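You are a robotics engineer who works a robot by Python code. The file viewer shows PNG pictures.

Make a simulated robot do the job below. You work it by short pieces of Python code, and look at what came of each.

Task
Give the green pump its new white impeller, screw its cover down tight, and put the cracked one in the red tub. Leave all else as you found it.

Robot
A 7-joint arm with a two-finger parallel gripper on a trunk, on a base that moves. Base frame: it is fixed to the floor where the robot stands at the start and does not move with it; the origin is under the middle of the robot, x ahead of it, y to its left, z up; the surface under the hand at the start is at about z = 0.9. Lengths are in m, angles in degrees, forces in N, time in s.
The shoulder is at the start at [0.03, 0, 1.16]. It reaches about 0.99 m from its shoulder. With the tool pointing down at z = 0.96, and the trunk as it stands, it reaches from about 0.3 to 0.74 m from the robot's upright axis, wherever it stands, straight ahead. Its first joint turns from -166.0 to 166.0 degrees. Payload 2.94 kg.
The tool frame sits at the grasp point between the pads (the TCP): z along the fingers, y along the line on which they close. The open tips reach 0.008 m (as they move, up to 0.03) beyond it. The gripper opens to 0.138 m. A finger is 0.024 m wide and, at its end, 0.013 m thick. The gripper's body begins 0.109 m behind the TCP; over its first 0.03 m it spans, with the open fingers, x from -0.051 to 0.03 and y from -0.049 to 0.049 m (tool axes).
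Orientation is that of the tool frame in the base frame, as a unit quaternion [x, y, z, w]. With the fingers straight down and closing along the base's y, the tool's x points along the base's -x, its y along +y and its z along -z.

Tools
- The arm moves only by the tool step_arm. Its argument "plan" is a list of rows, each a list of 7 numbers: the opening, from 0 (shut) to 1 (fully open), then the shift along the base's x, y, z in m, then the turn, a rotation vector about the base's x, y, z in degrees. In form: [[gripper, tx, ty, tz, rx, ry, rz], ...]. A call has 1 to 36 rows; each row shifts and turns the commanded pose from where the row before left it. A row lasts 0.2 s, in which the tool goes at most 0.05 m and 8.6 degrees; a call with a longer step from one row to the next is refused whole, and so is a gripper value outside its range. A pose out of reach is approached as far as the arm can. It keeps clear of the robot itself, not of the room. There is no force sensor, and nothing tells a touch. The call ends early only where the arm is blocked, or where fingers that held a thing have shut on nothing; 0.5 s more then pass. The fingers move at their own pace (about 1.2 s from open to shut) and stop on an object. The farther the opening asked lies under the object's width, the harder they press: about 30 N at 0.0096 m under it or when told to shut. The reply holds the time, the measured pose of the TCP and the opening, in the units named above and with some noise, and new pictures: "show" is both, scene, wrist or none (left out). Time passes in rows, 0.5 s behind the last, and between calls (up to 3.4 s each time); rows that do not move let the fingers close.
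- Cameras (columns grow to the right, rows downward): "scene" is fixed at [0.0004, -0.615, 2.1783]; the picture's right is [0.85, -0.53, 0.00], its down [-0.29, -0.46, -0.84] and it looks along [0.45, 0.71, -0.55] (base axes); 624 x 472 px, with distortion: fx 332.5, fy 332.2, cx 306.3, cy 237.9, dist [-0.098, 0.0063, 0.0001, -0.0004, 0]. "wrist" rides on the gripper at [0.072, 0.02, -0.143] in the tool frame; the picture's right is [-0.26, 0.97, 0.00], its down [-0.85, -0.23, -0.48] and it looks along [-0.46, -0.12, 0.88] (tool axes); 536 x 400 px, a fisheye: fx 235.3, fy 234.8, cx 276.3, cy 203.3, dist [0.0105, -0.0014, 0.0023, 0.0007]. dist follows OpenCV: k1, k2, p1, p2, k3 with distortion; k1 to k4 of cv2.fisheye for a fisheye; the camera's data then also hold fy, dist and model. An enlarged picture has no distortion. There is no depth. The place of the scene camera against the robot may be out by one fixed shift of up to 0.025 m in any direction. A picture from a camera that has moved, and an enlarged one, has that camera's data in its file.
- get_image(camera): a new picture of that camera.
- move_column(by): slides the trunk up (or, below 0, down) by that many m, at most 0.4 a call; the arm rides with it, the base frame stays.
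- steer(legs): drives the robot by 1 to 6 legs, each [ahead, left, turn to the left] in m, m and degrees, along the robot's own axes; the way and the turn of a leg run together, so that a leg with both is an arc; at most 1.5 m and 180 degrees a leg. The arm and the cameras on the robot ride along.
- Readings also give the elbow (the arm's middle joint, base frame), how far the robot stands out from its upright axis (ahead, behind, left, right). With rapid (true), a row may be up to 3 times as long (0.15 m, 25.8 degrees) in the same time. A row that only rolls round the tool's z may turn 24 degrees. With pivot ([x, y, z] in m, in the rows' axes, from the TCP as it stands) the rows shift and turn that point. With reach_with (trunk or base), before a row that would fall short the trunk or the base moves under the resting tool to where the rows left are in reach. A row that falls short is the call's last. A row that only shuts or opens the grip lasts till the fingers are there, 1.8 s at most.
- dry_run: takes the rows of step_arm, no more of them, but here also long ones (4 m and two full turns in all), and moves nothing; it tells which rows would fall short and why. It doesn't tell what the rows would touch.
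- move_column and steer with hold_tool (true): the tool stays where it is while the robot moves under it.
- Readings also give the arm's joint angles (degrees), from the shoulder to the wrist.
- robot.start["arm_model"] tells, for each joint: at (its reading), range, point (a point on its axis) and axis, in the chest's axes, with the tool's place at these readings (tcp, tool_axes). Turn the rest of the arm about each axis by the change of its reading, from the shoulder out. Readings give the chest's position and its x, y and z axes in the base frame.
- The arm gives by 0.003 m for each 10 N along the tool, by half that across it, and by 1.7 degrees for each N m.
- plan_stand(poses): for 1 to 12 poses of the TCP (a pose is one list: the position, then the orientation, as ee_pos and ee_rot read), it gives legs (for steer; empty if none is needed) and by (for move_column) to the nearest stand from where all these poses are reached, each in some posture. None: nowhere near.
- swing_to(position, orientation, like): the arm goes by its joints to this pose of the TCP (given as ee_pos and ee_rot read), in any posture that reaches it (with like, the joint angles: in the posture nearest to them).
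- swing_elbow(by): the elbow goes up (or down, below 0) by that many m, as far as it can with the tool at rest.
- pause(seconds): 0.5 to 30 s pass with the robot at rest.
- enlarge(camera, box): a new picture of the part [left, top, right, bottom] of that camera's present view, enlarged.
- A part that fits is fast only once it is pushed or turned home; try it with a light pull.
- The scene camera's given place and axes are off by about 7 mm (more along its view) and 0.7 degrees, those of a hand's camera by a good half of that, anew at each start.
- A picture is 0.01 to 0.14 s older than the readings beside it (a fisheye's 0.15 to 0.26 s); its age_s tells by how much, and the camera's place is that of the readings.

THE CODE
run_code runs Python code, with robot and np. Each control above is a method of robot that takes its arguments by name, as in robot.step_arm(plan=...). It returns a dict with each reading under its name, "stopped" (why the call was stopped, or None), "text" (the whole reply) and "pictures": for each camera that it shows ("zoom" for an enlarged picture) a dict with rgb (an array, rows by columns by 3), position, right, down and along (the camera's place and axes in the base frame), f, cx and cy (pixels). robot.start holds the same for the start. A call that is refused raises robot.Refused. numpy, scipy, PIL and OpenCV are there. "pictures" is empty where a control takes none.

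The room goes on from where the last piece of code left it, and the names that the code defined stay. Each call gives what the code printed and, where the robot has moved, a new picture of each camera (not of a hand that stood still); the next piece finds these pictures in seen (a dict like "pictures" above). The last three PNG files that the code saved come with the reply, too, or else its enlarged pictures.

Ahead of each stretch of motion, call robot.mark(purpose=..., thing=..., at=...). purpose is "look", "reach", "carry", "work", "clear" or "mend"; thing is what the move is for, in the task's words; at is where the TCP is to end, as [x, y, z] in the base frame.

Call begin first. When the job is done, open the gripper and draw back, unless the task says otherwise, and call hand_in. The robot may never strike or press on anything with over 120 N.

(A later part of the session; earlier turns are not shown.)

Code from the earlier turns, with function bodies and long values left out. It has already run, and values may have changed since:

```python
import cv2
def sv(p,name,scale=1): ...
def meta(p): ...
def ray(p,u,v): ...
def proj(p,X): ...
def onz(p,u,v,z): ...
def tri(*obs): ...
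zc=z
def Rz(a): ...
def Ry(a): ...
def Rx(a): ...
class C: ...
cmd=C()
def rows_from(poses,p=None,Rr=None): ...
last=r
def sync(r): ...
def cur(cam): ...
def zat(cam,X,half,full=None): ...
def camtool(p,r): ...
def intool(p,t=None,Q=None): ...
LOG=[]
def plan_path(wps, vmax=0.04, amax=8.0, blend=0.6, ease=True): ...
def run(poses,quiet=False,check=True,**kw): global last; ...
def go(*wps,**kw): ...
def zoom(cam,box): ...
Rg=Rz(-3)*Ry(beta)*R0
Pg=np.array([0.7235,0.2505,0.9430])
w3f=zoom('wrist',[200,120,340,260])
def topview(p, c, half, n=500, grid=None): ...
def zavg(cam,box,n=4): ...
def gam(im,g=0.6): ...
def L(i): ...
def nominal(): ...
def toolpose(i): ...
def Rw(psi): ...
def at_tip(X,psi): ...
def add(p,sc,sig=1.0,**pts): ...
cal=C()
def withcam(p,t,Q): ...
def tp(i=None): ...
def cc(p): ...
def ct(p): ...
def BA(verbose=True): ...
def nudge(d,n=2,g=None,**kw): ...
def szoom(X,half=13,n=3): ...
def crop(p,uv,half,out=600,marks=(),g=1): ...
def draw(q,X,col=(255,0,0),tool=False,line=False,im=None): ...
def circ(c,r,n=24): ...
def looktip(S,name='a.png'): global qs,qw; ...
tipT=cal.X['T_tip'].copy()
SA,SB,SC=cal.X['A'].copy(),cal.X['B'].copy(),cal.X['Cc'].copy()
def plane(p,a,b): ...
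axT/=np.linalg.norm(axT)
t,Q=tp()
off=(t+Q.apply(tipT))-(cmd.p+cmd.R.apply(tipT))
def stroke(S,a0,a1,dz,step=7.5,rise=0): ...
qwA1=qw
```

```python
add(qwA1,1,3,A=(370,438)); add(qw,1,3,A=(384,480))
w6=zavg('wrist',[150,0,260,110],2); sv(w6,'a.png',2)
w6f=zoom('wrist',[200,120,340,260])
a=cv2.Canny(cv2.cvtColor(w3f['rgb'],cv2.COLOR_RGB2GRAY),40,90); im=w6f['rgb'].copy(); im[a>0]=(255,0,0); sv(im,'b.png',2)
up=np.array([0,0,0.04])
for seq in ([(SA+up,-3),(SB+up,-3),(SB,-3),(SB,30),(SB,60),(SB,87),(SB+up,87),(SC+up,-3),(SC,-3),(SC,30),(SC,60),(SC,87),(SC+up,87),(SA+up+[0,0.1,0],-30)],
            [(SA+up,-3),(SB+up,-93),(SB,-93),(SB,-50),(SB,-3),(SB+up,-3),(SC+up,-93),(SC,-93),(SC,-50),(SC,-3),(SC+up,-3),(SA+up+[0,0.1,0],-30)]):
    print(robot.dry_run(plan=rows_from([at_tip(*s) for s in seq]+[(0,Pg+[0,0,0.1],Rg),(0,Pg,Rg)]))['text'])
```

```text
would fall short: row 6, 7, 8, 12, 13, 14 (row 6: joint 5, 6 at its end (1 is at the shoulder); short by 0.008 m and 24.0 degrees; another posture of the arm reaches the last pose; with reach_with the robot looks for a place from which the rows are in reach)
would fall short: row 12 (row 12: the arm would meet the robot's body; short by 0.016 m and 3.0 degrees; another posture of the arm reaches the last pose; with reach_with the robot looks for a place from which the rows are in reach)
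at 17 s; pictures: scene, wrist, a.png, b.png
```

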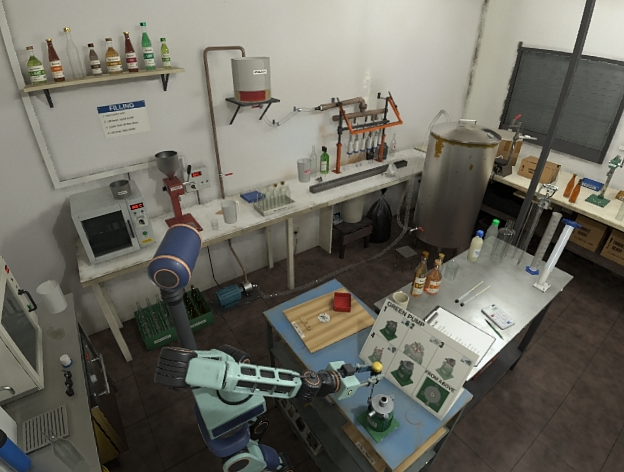

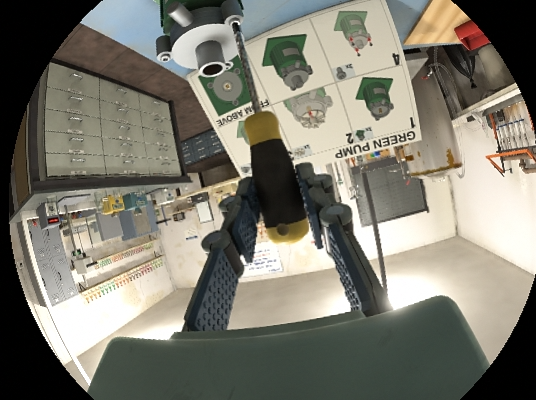

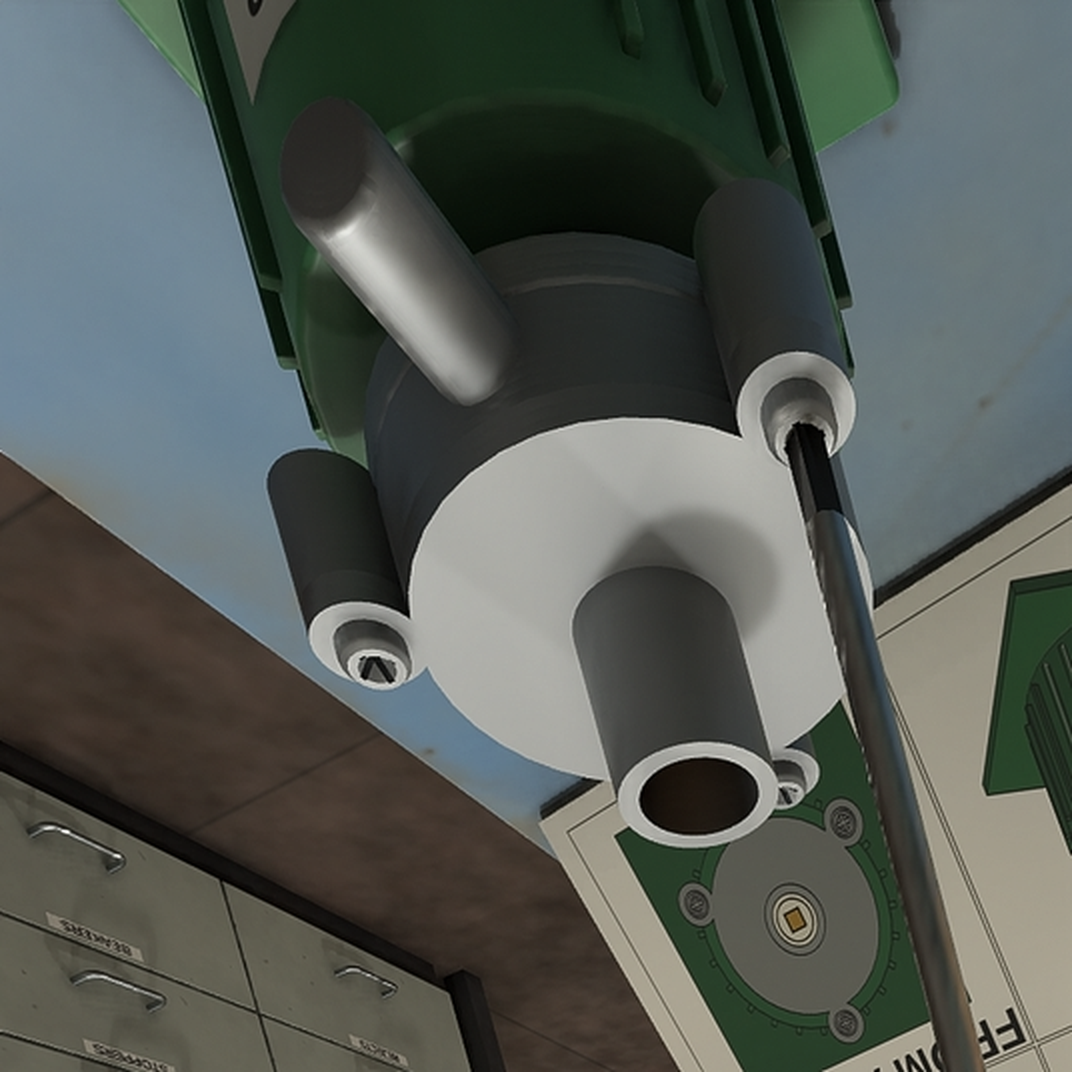

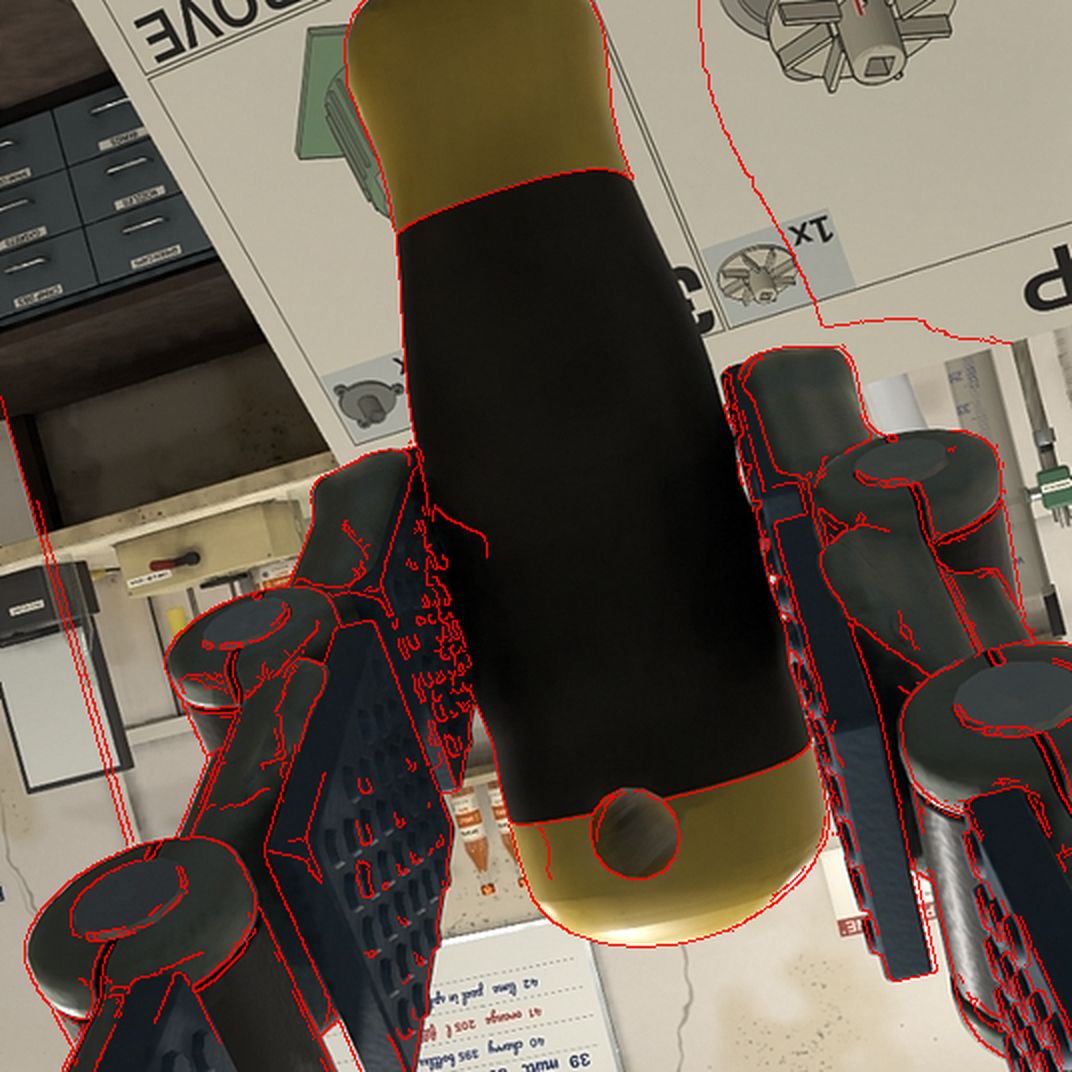

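```python
add(w6,2,0.8,B=(376,669),pipe=(698,795),Cc=(786,795))
BA(False); SA,SB,SC=cal.X['A'].copy(),cal.X['B'].copy(),cal.X['Cc'].copy(); print(SA,SB,SC,cal.X['pipe'],cal.X['T_tip'],cal.ct)
for i in (5,6):
    t,Q=tp(i); print(i,Q.inv().apply(SA-[0,0,0.003]-t),t-LOG[i]['p'])
t,Q=tp(6); tipT=Q.inv().apply(SA-[0,0,0.003]-t)
def setax():
    global axT
    axT=tipT-np.array([0,0,0.020]); axT/=np.linalg.norm(axT)
setax(); off=np.array([0.0003,-0.0005,-0.003])
def hop(S0,a0,S1,a1,h=0.04,end=0.005):
    return plan_path([at_tip(S0-off+[0,0,0.012],a0)+(0.012,),at_tip(S0*.8+S1*.2-off+[0,0,h],a0*.8+a1*.2),at_tip(S0*.15+S1*.85-off+[0,0,h],a0*.2+a1*.8),at_tip(S1-off+[0,0,end+0.008],a1),at_tip(S1-off+[0,0,end],a1)+(0.01,)])
ps=hop(SA,-3,SB,-93,0.025)
robot.mark(purpose='reach',thing='cover screw',at=ps[-1][1].tolist())
run(ps); looktip(SB)
```

```text
[ 0.5483 -0.1709  1.0357] [ 0.5526 -0.2497  1.0362] [ 0.6196 -0.2067  1.0358] [ 0.5733 -0.209   1.0607] [ 0.1474 -0.0021  0.0888] [ 0.074   0.0184 -0.1407]
5 [ 0.1473 -0.0024  0.0898] [-0.0005  0.0008  0.0013]
6 [ 0.1464 -0.0023  0.0914] [-0.0015 -0.0001  0.0008]
t=20.5 n=15 pos [ 0.5536 -0.2314  1.2143] err mm [ 0.5 -0.2 -1.6] rot err [ 0.04 -0.02 -0.01] open 0.033 J [-15.4, 16.2, -38.0, 111.1, -67.5, 55.4, 115.0] 
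tip-S mm [0.9 0.3 6.8]
at 20 s; pictures: scene, wrist, a.png
```

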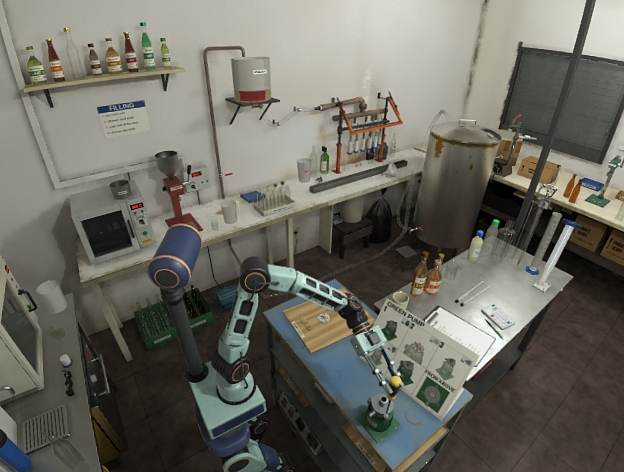

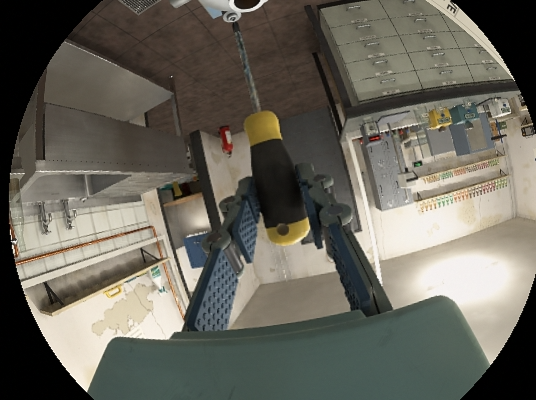

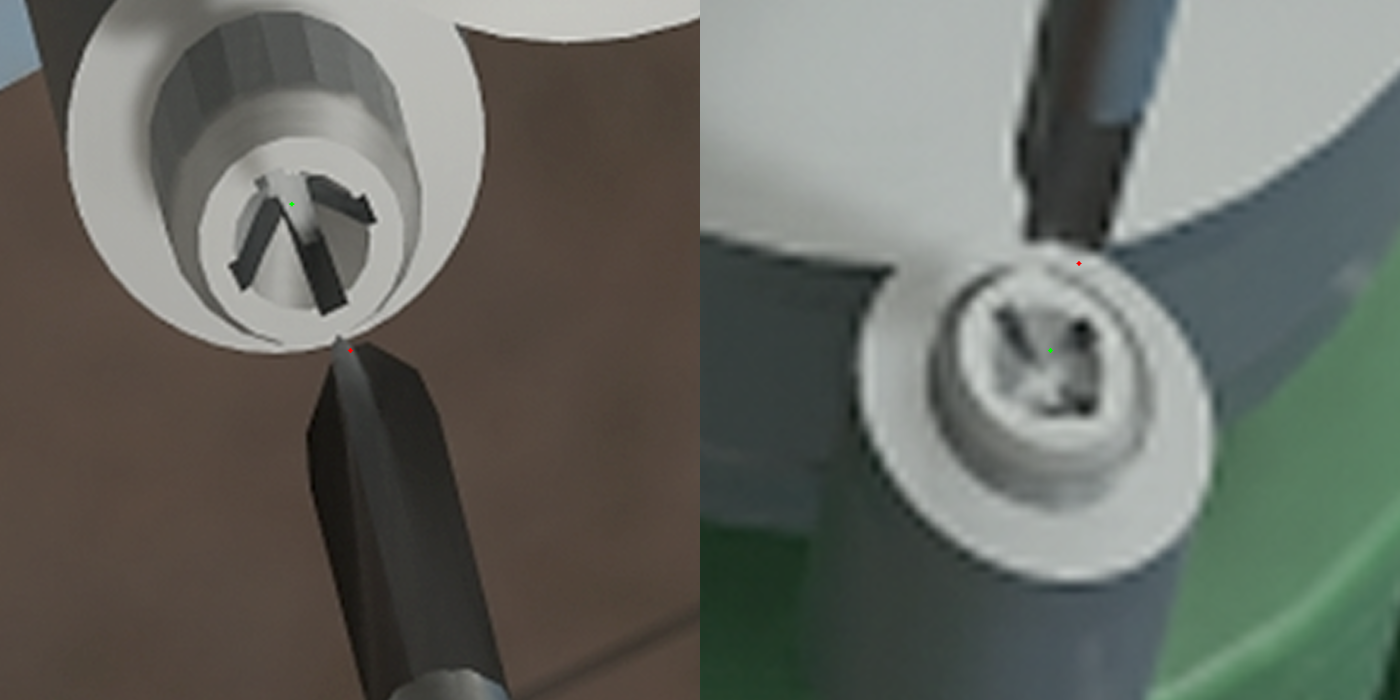

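```python
def jac(q,S):
    c=cc(q); u0=proj(c,S)[0]; return np.stack([(proj(c,S+1e-3*e)[0]-u0)/1e-3 for e in np.eye(3)],1)
def rel(S,wt,wsr,st,ssr):
    A=np.vstack([jac(qw,S)/3,jac(qs,S)/8]); b=np.r_[(np.array(wt)-wsr)/3,(np.array(st)-ssr)/8]
    d=np.linalg.lstsq(A,b,rcond=None)[0]; print('tip-S',(d*1000).round(2),'res',(A@d-b).round(1)); return d
add(qw,1,2,B=(302,242))
d=rel(SB,(353,347),(302,242),(367,236),(346,358))
def seat(S,d,psi):
    global off
    off=S+d-(cmd.p+cmd.R.apply(tipT)); print('off',off)
    robot.mark(purpose='work',thing='cover screw',at=at_tip(S-[0,0,0.003],psi)[1].tolist())
    return [at_tip(S-off+[0,0,z_],psi) for z_ in (0.002,-0.0015,-0.0055)]
if np.hypot(*d[:2])<0.003:
    run(seat(SB,d,-93)); looktip(SB)
```

```text
tip-S [1.35 1.94 6.77] res [ 0.4  0.  -1.2  0.3]
off [ 0.0016  0.0014 -0.0012]
t=21.3 n=3 pos [ 0.5522 -0.2332  1.2043] err mm [ 0.4 -0.   0.7] rot err [-0.14  0.03  0.06] open 0.033 J [-17.2, 17.6, -40.7, 112.1, -67.8, 53.4, 116.6] 
tip-S mm [-0.5 -2.9 -3.5]
at 21 s; pictures: scene, wrist, a.png
```

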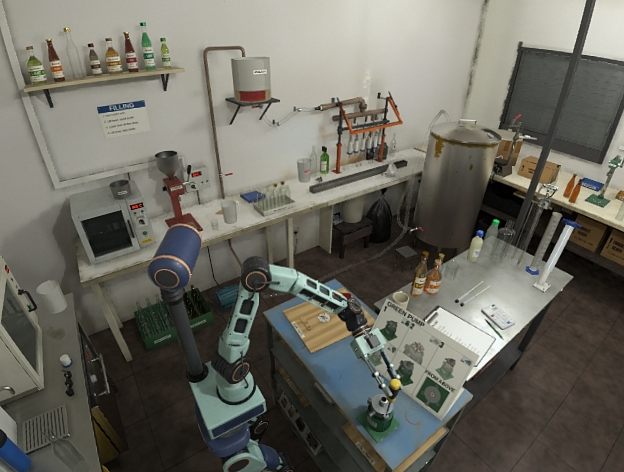

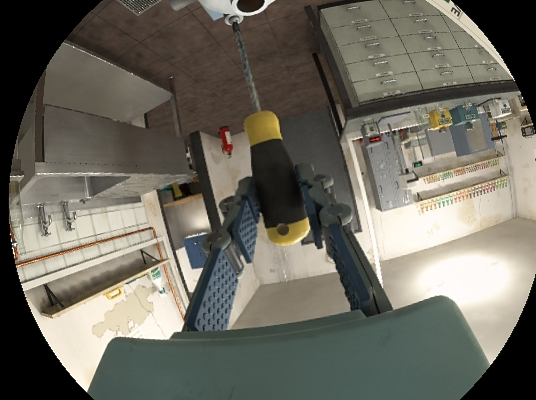

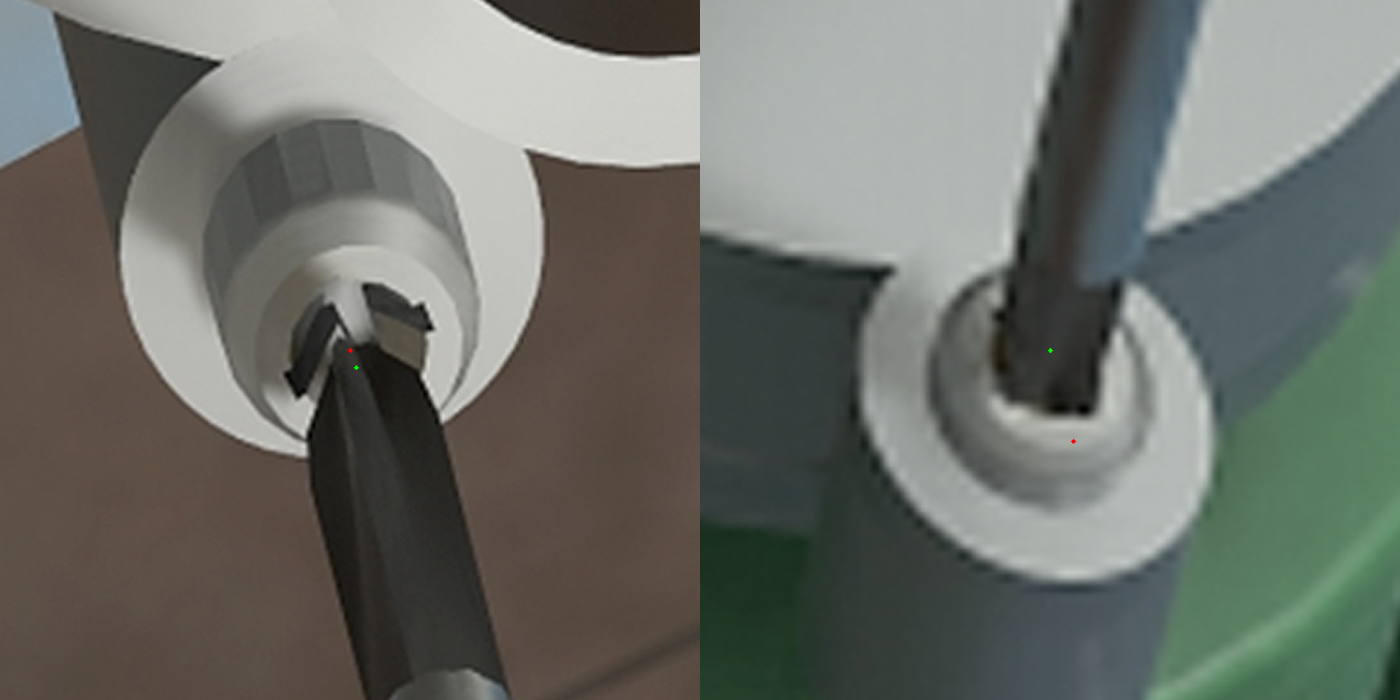

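```python
add(qw,1,2,B=(360,352))
off=np.array([0.0012,-0.0003,-0.0015])
run([at_tip(SB-off+[0,0,-0.005],-93)]+stroke(SB,-93,-73,-0.0055,5)); looktip(SB)
```

```text
t=22.7 n=5 pos [ 0.5472 -0.2336  1.2044] err mm [ 1.2 -1.4  0.5] rot err [-0.54 -0.05  0.16] open 0.033 J [-18.1, 3.6, -43.4, 127.0, -93.6, 39.9, 122.9] 
tip-S mm [-0.4 -2.2 -3.1]
at 23 s; pictures: scene, wrist, a.png
```

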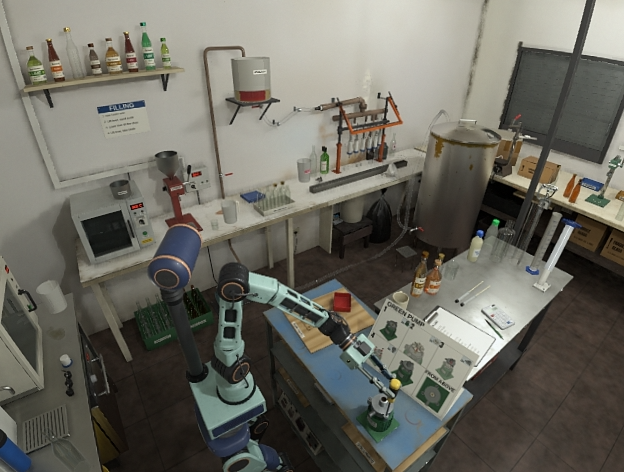

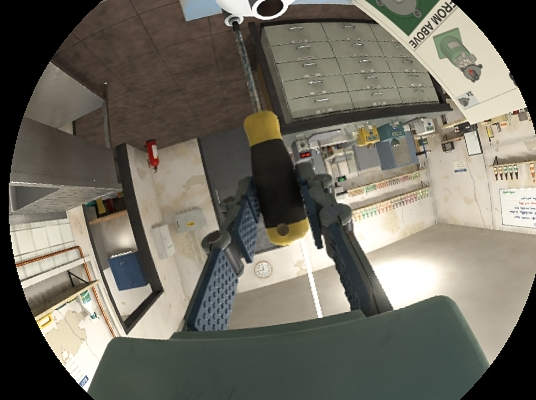

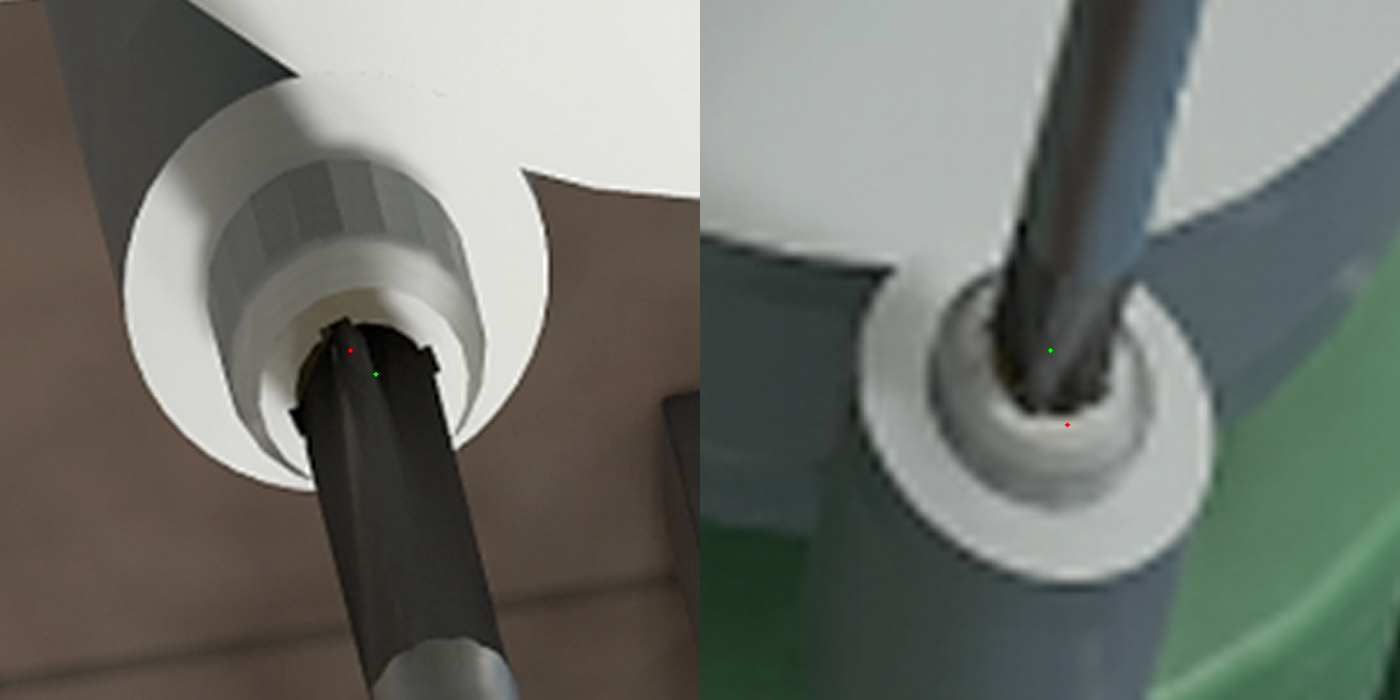

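```python
add(qw,1,3,B=(364,388))
run(stroke(SB,-73,-3,-0.005,6)); looktip(SB)
w10=zavg('wrist',[200,0,310,110],2); sv(w10,'b.png',2)
```

```text
t=25.5 n=12 pos [ 0.5311 -0.2483  1.2052] err mm [-2.3  0.3  0.8] rot err [-0.36 -0.3   0.32] open 0.033 J [-43.9, -42.2, -92.6, 116.5, -152.0, -25.0, 95.8] 
tip-S mm [-2.3 -0.7 -2.7]
at 25 s; pictures: scene, wrist, a.png, b.png
```

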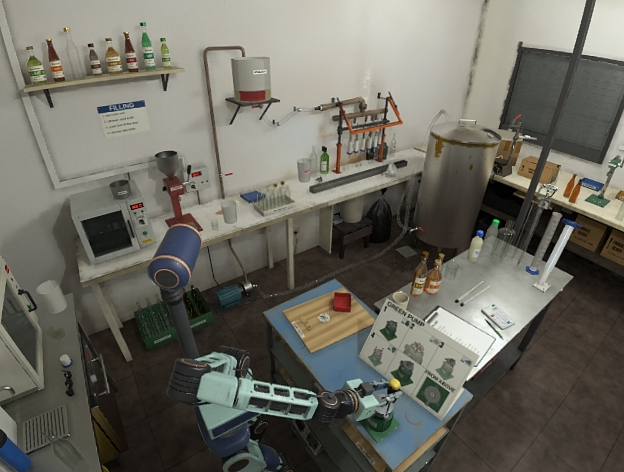

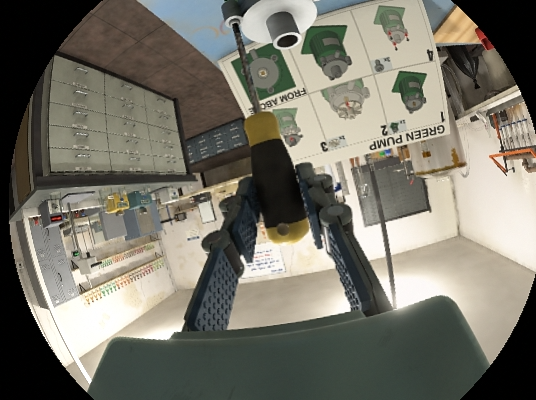

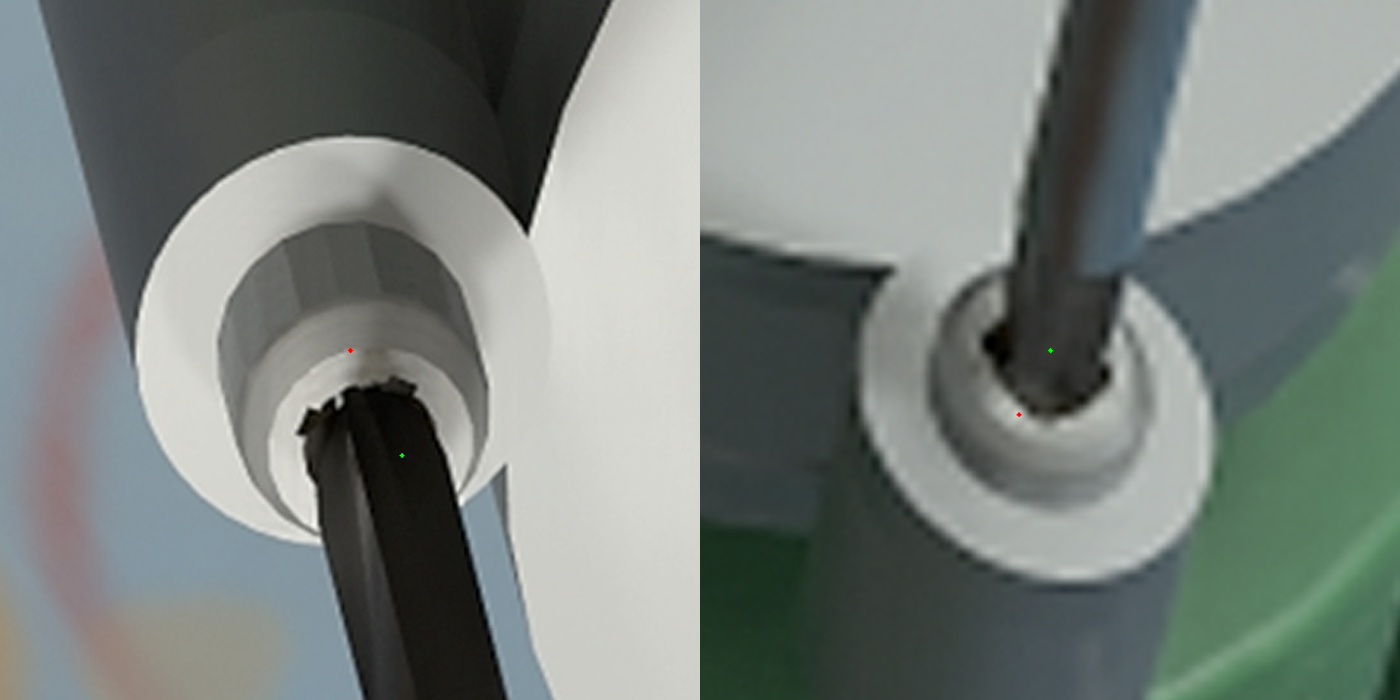

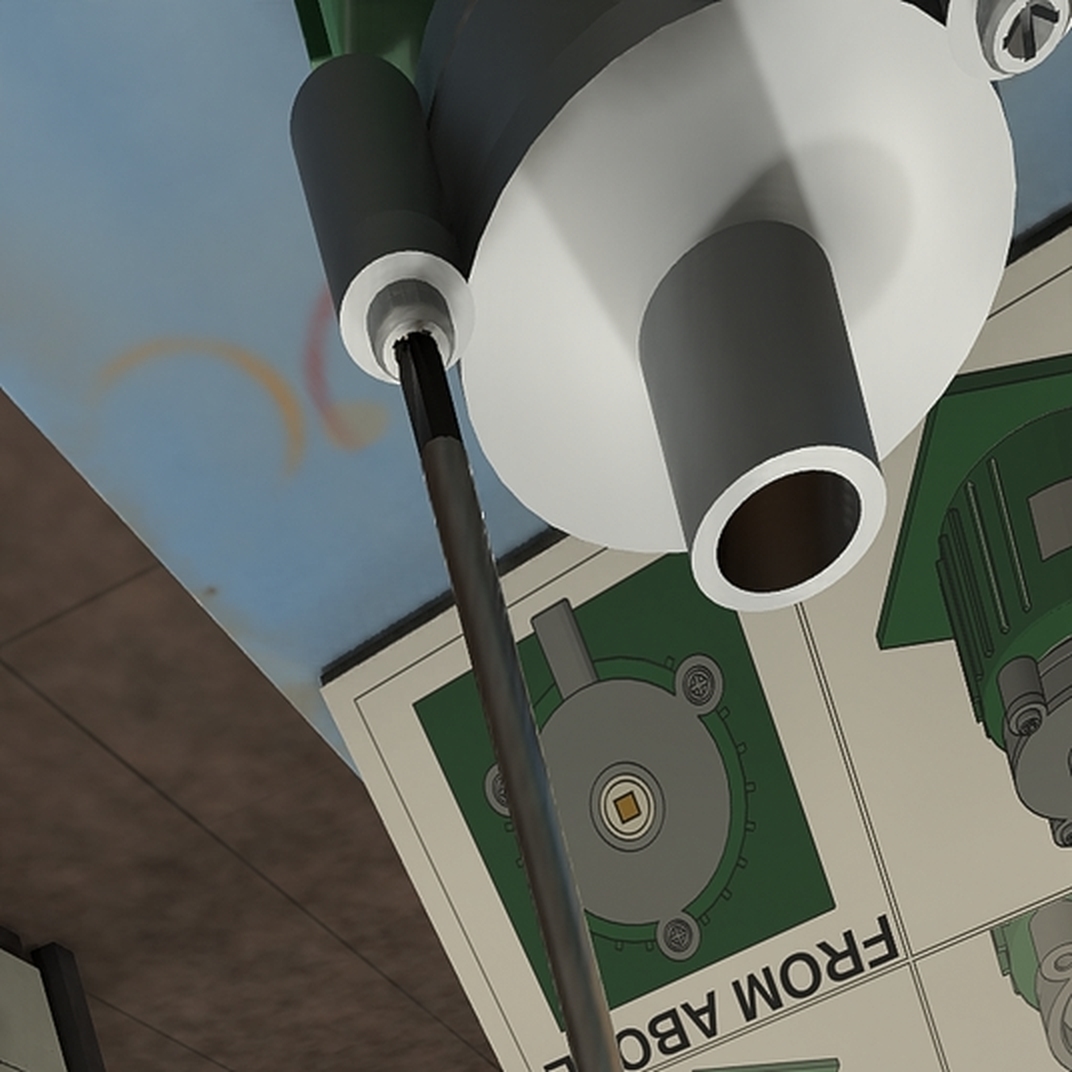

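```python
add(qw,1,3,B=(371,447)); add(w10,2,0.8,pipe=(789,530),A=(1031,31))
BA(); SA,SB,SC=cal.X['A'].copy(),cal.X['B'].copy(),cal.X['Cc'].copy()
def azi(q,z,c,pts):
    C0=onz(cc(q),*c,z); 
    for u,v in pts:
        d=onz(cc(q),u,v,z)-C0; print('az',round(np.degrees(np.arctan2(d[1],d[0]))%90,1),'r mm',round(1000*np.hypot(*d[:2]),2))
azi(qw,SB[2],(371,447),[(301,421),(405,381)])
azi(qs,SB[2],(347,358),[(283,344),(413,375)])
for i in (5,6,8,9,10):
    t,Q=tp(i); l=LOG[i]; print(i,(t-l['p'])*1000,(Q*l['R'].inv()).as_rotvec(degrees=True),l['r']['chest position'])
w=zoom('wrist',[300,60,440,200]); sv(w,'a.png',1.5)
print(tri((cc(zc),541/1.8,231/1.8),(cc(cur('wrist')),430,131)))
```

```text
big B wrist 2 [3.2 1.7]
  big Cc wrist 6 [-4.7  1. ]
  big B wrist 10 [ 0.6 -2. ]
cost 64.9 n 134
cam [ 0.0742  0.0189 -0.1402] [ 0.6  0.4  1.5  5.8 -9.   0.6] [0.4 0.4 0.5 1.7 2.2 1.1]
scene [ -7.9  12.4 -29.2  -3.3 -11.3   4.5]
{0.0605: np.float64(0.027638524020692706), 0.1382: np.float64(0.007610052717359433)}
0 [-1.   0.3 -0.1 -0.3 -0.   0.3]
1 [ 1.2 -1.   0.2  0.2  0.2  0.2]
10 [ 0.9  0.1  0.1  1.3 -0.5 -1.2]
2 [ 0.4  1.3 -0.1 -0.1 -0.4  0.5]
3 [-0.5 -0.6  0.9 -0.4  0.3 -0. ]
5 [-0.6 -0.3  0.  -0.2  0.3 -0. ]
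6 [-0.9 -0.3 -0.6  0.1  0.5 -1.1]
7 [ 0.1  0.5 -0.5  0.4 -0.1  0. ]
8 [-0.3 -0.4  0.5 -0.3  0.2 -0. ]
9 [ 0.4  0.   0.   0.  -0.3  0. ]
s0 [-0.3 -0.2  0.3  0.1  0.2  0.7]
s1 [ 0.6  1.  -0.7  0.7 -0.   1. ]
A [ 0.5482 -0.1712  1.0358] [0.3 0.4 0.6]
B [ 0.5526 -0.2503  1.0367] [0.3 0.5 0.6]
Cc [ 0.6195 -0.2071  1.0361] [0.5 0.5 0.7]
T_tip [ 0.1472 -0.0021  0.0892] [0.4 0.2 0.7]
c1 [0.5308 0.1938 0.9072] [0.7 0.6 0.9]
c2 [0.5468 0.4923 0.9071] [0.9 1.  1.1]
h1 [0.6021 0.3224 0.9144] [0.8 0.6 1. ]
h2 [0.6039 0.3544 0.9143] [0.8 0.7 1. ]
h3 [0.6056 0.3864 0.9142] [0.8 0.8 1. ]
hub [0.7003 0.3383 0.9348] [0.7 0.7 1.4]
l1 [0.5401 0.2877 0.9086] [0.8 0.6 0.9]
l2 [0.5462 0.3979 0.9083] [0.8 0.8 0.9]
l3 [0.5623 0.3967 0.9084] [0.8 0.8 1. ]
l4 [0.5561 0.287  0.9087] [0.8 0.6 0.9]
pb1 [ 0.5126 -0.153   0.9045] [0.6 0.7 1.1]
pb2 [ 0.5179 -0.2707  0.907 ] [0.6 0.8 1.1]
pipe [ 0.5731 -0.2092  1.0608] [0.3 0.4 0.5]
tFR [ 0.5026 -0.3708  0.8994] [0.7 1.6 1.6]
tip0 [0.5552 0.2576 0.9142] [0.7 0.6 0.9]
az 44.0 r mm 3.2
az 40.8 r mm 3.16
az 45.6 r mm 3.17
az 43.3 r mm 3.27
5 [-0.768   0.7518  1.2531] [-0.3731 -0.5906  0.1185] [0.1295, 0.1412, 1.1606]
6 [-1.9811 -0.2622  0.7555] [ 0.1081 -0.3828  0.0959] [0.1293, 0.1425, 1.1596]
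8 [ 0.622  -1.4969  1.3203] [-0.1458 -0.0528  0.101 ] [0.1309, 0.1416, 1.1596]
9 [ 0.9849 -0.9324  0.7592] [-0.5236 -0.0841  0.1803] [0.1313, 0.1414, 1.1595]
10 [-1.0237  0.3205  0.8389] [-0.3729 -0.2937  0.2013] [0.1309, 0.1421, 1.1604]
(array([0.8735, 0.0911, 1.1466]), [0.0202, 0.0202])
at 25 s; pictures: a.png
```

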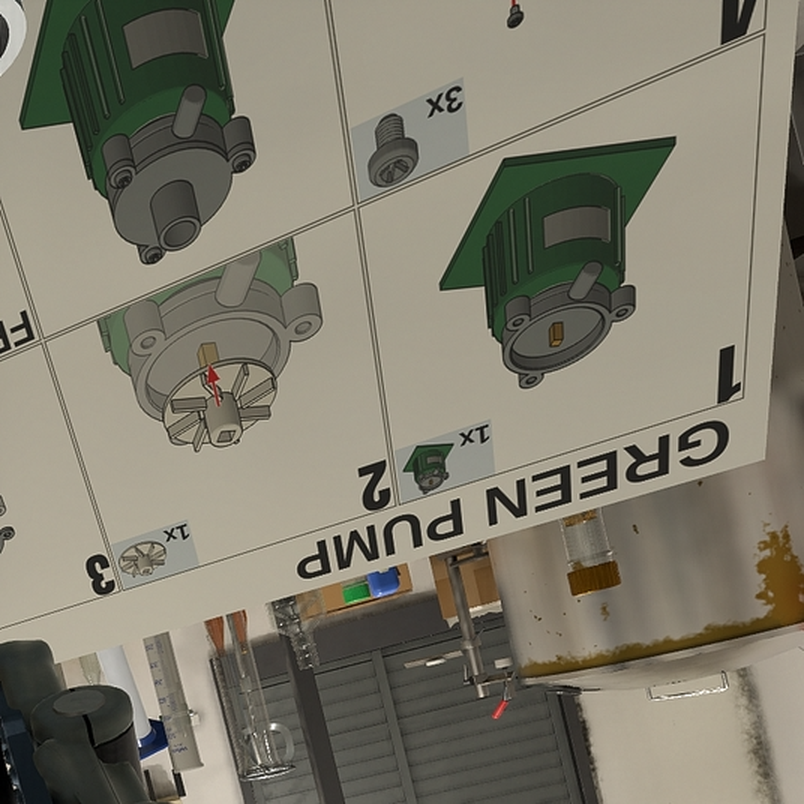

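```python
t,Q=tp(); tipT=Q.inv().apply(SB-[0,0,0.0023]-t); setax(); print(tipT,np.linalg.norm(tipT-[0,0,0.02]),np.linalg.norm(cal.X['T_tip']-[0,0,0.02]))
Ld=np.linalg.norm(cal.X['T_tip']-[0,0,0.02])
off=np.array([0.0005,0,-0.0015])
ps=hop(SB,-3,SB,-143,0.014,0.004)
robot.mark(purpose='mend',thing='cover screw',at=ps[-1][1].tolist())
run(ps); looktip(SB)
```

```text
[ 0.1452 -0.0024  0.0923] 0.1621825640737056 0.1626580540465869
t=30.1 n=21 pos [ 0.5685 -0.2403  1.2118] err mm [ 2.2 -0.9 -1.5] rot err [-0.04  0.11  0.  ] open 0.033 J [0.6, 56.8, -50.4, 52.6, -21.6, 99.9, 102.0] 
tip-S mm [ 1.5 -1.2  4.7]
at 30 s; pictures: scene, wrist, a.png
```

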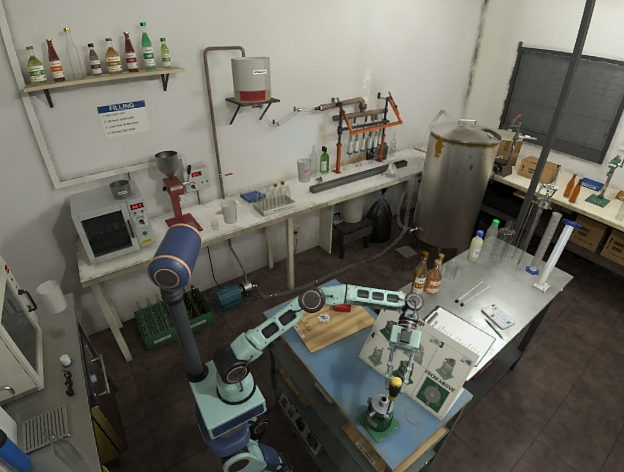

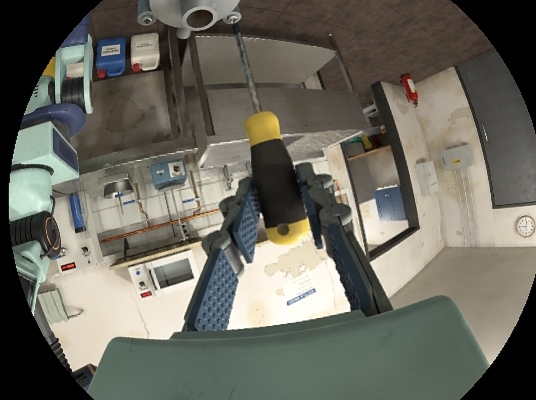

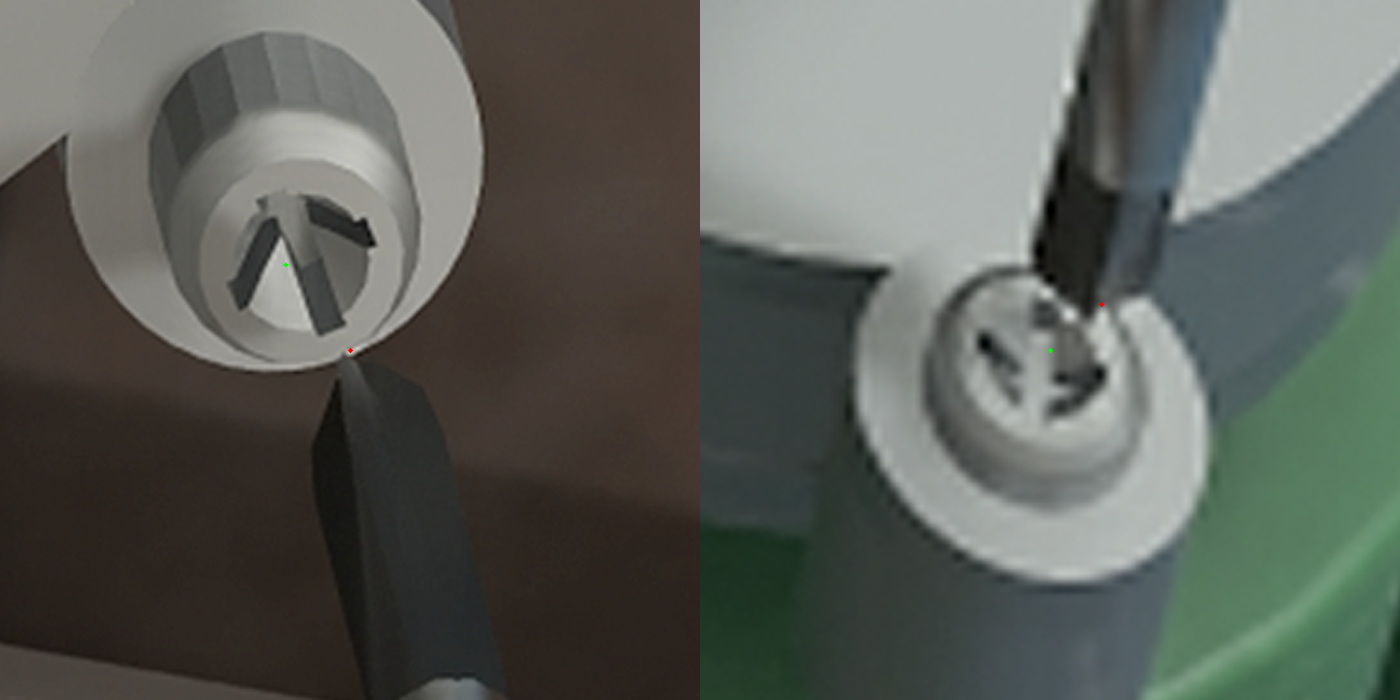

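```python
add(qw,1,2,B=(302,262))
def tipfrom(q,u,v):
    global tipT
    o,dv=ray(ct(q),u,v); c=np.array([0,0,0.02]); b=(o-c)@dv; s=-b+np.sqrt(b*b-((o-c)@(o-c)-Ld**2)); tipT=o+s*dv; setax(); print('tipT',tipT)
tipfrom(qw,360,362)
d=rel(SB,(360,362),(302,262),(388,303),(343,358))
t,Q=tp(); print((t+Q.apply(tipT)-SB)*1000)
w11=zavg('wrist',[130,0,250,80],2); sv(w11,'b.png',2)
run(seat(SB,d,-143)+stroke(SB,-143,-128,-0.0055,5)); looktip(SB)
```

```text
tipT [ 0.1451 -0.0023  0.0935]
tip-S [ 1.25 -0.8   5.23] res [ 0.  -0.  -0.1 -0. ]
[ 0.6528 -1.9727  4.2509]
off [0.0026 0.     0.0002]
t=31.8 n=6 pos [ 0.5605 -0.2379  1.2041] err mm [-0.4 -1.7  1.4] rot err [-0.65  0.3  -0.02] open 0.033 J [-11.3, 46.9, -51.9, 75.6, -28.7, 80.1, 103.5] 
tip-S mm [-3.2 -4.2 -3.4]
at 32 s; pictures: scene, wrist, b.png, a.png
```

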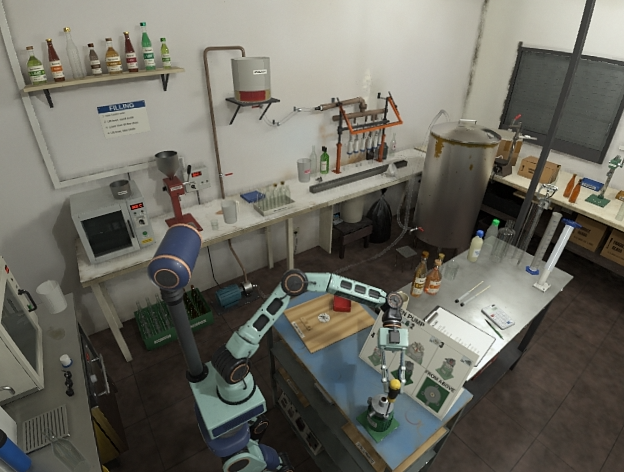

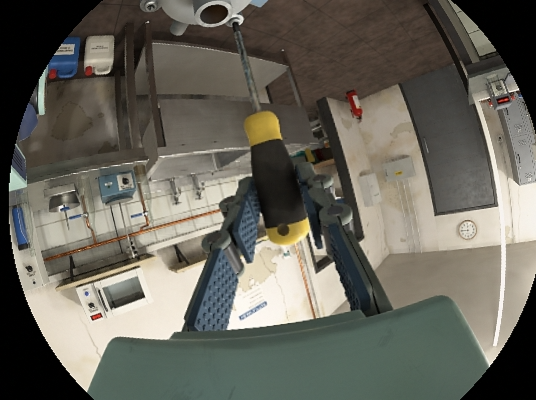

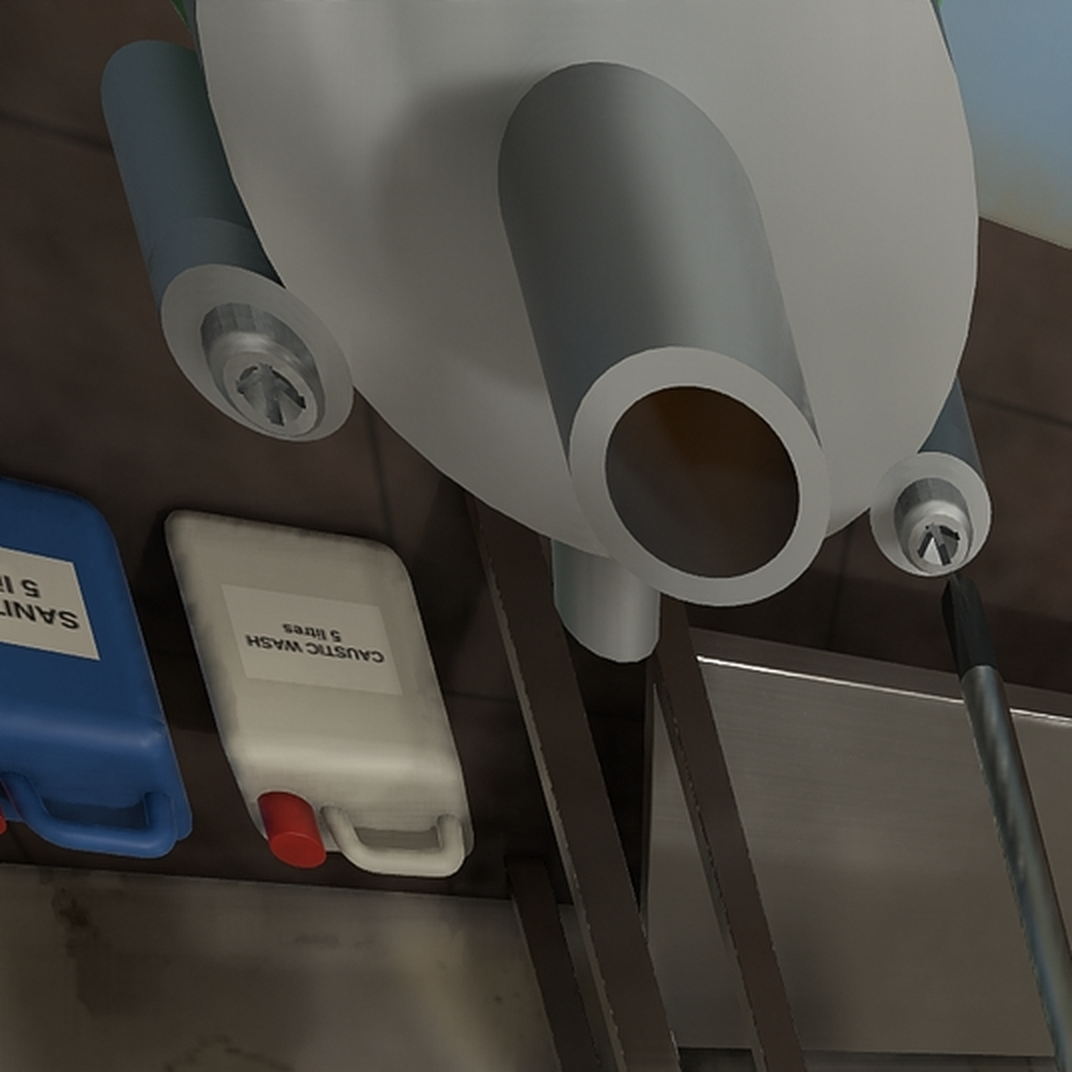

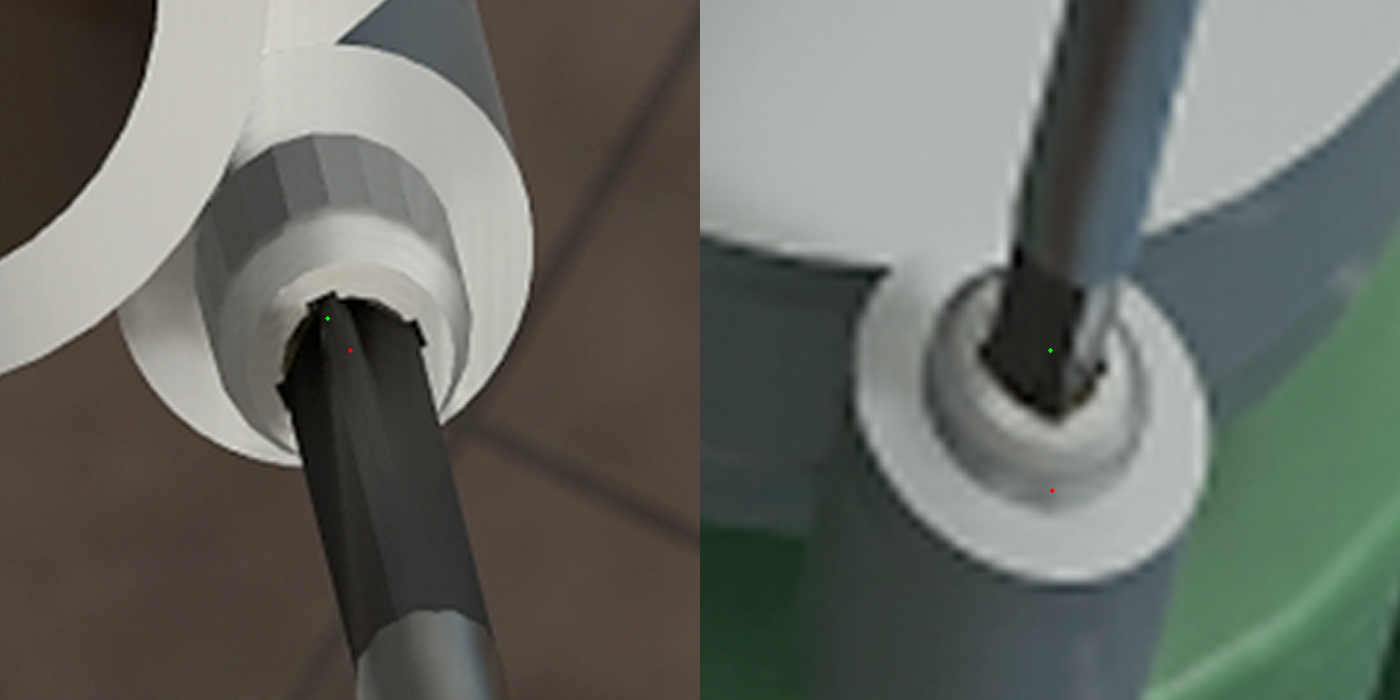

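```python
add(qw,1,3,B=(352,364)); add(w11,2,1,pipe=(702,480),Cc=(272,393))
off=np.array([0.0015,-0.0005,-0.0005])
run(stroke(SB,-128,-88,-0.0055,5)); looktip(SB)
```

```text
t=33.8 n=8 pos [ 0.5528 -0.2302  1.2028] err mm [ 2.4  1.8 -0.6] rot err [-0.59 -0.01  0.12] open 0.033 J [-37.0, 21.9, -65.5, 116.2, -63.3, 40.9, 112.3] 
tip-S mm [ 0.6  0.5 -3.5]
at 34 s; pictures: scene, wrist, a.png
```

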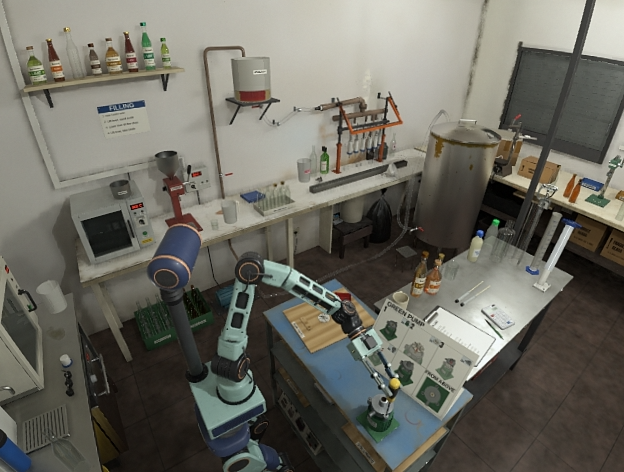

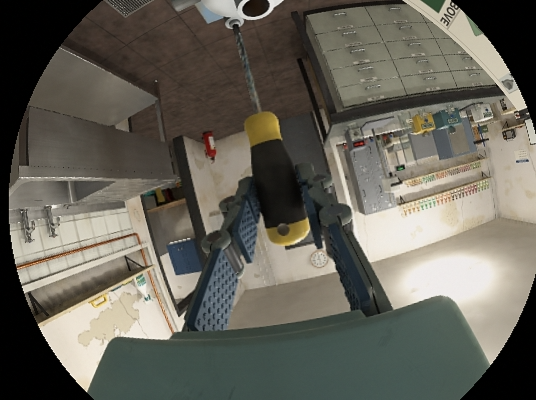

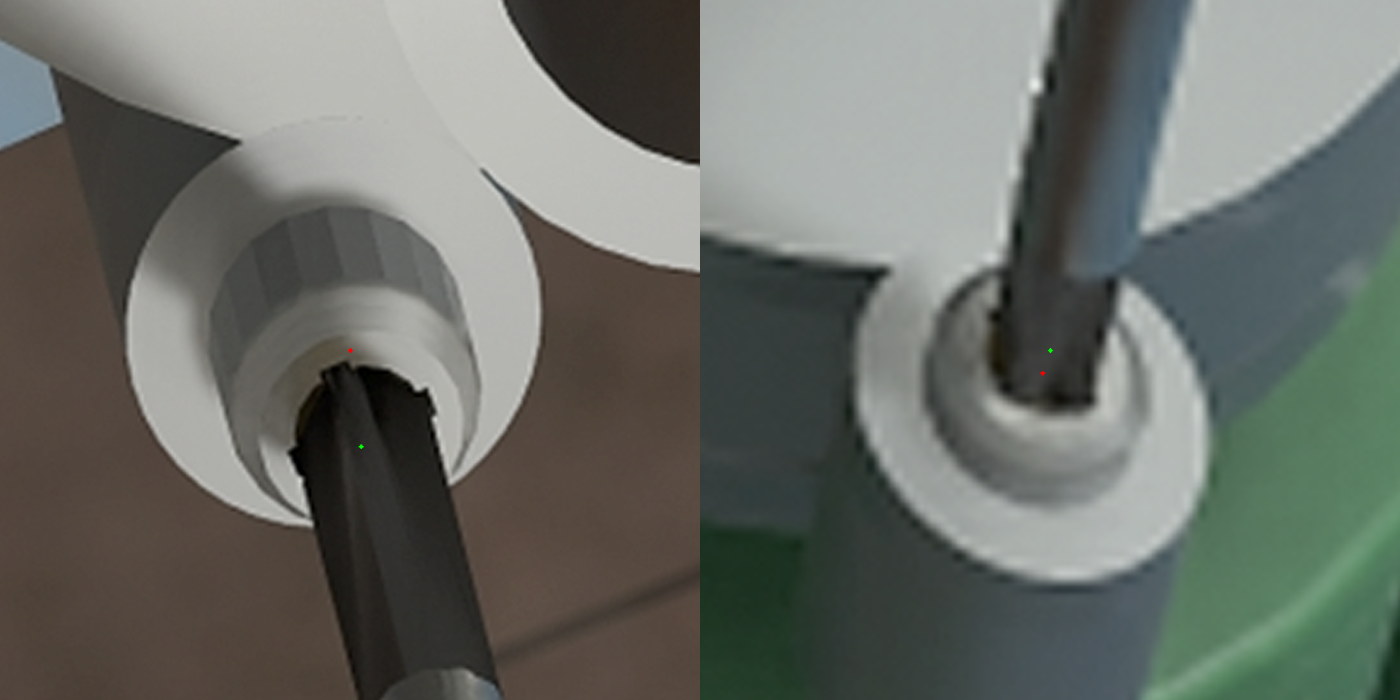

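```python
add(qw,1,3,B=(362,432)); BA(False); SA,SB,SC=cal.X['A'].copy(),cal.X['B'].copy(),cal.X['Cc'].copy(); print(SA,SB,SC,cal.X['pipe'],cal.X['T_tip'],cal.ct)
off=np.array([0.0015,-0.0005,-0.001])
ps=hop(SB,-88,SC,-93,0.03,0.004)
robot.mark(purpose='reach',thing='cover screw',at=ps[-1][1].tolist())
run(ps); looktip(SC)
```

```text
[ 0.5482 -0.1712  1.0358] [ 0.5527 -0.2506  1.0367] [ 0.5812 -0.1962  1.0613] [ 0.5734 -0.2094  1.0607] [ 0.1471 -0.0021  0.089 ] [ 0.0745  0.0188 -0.1404]
t=35.4 n=6 pos [ 0.5817 -0.1777  1.2347] err mm [ 1.2  0.2 -3.3] rot err [ 0.28 -0.15 -0.21] open 0.033 J [-39.0, 23.4, -60.5, 105.9, -51.3, 55.5, 105.5] 
tip-S mm [0.2 1.7 2.7]
at 35 s; pictures: scene, wrist, a.png
```

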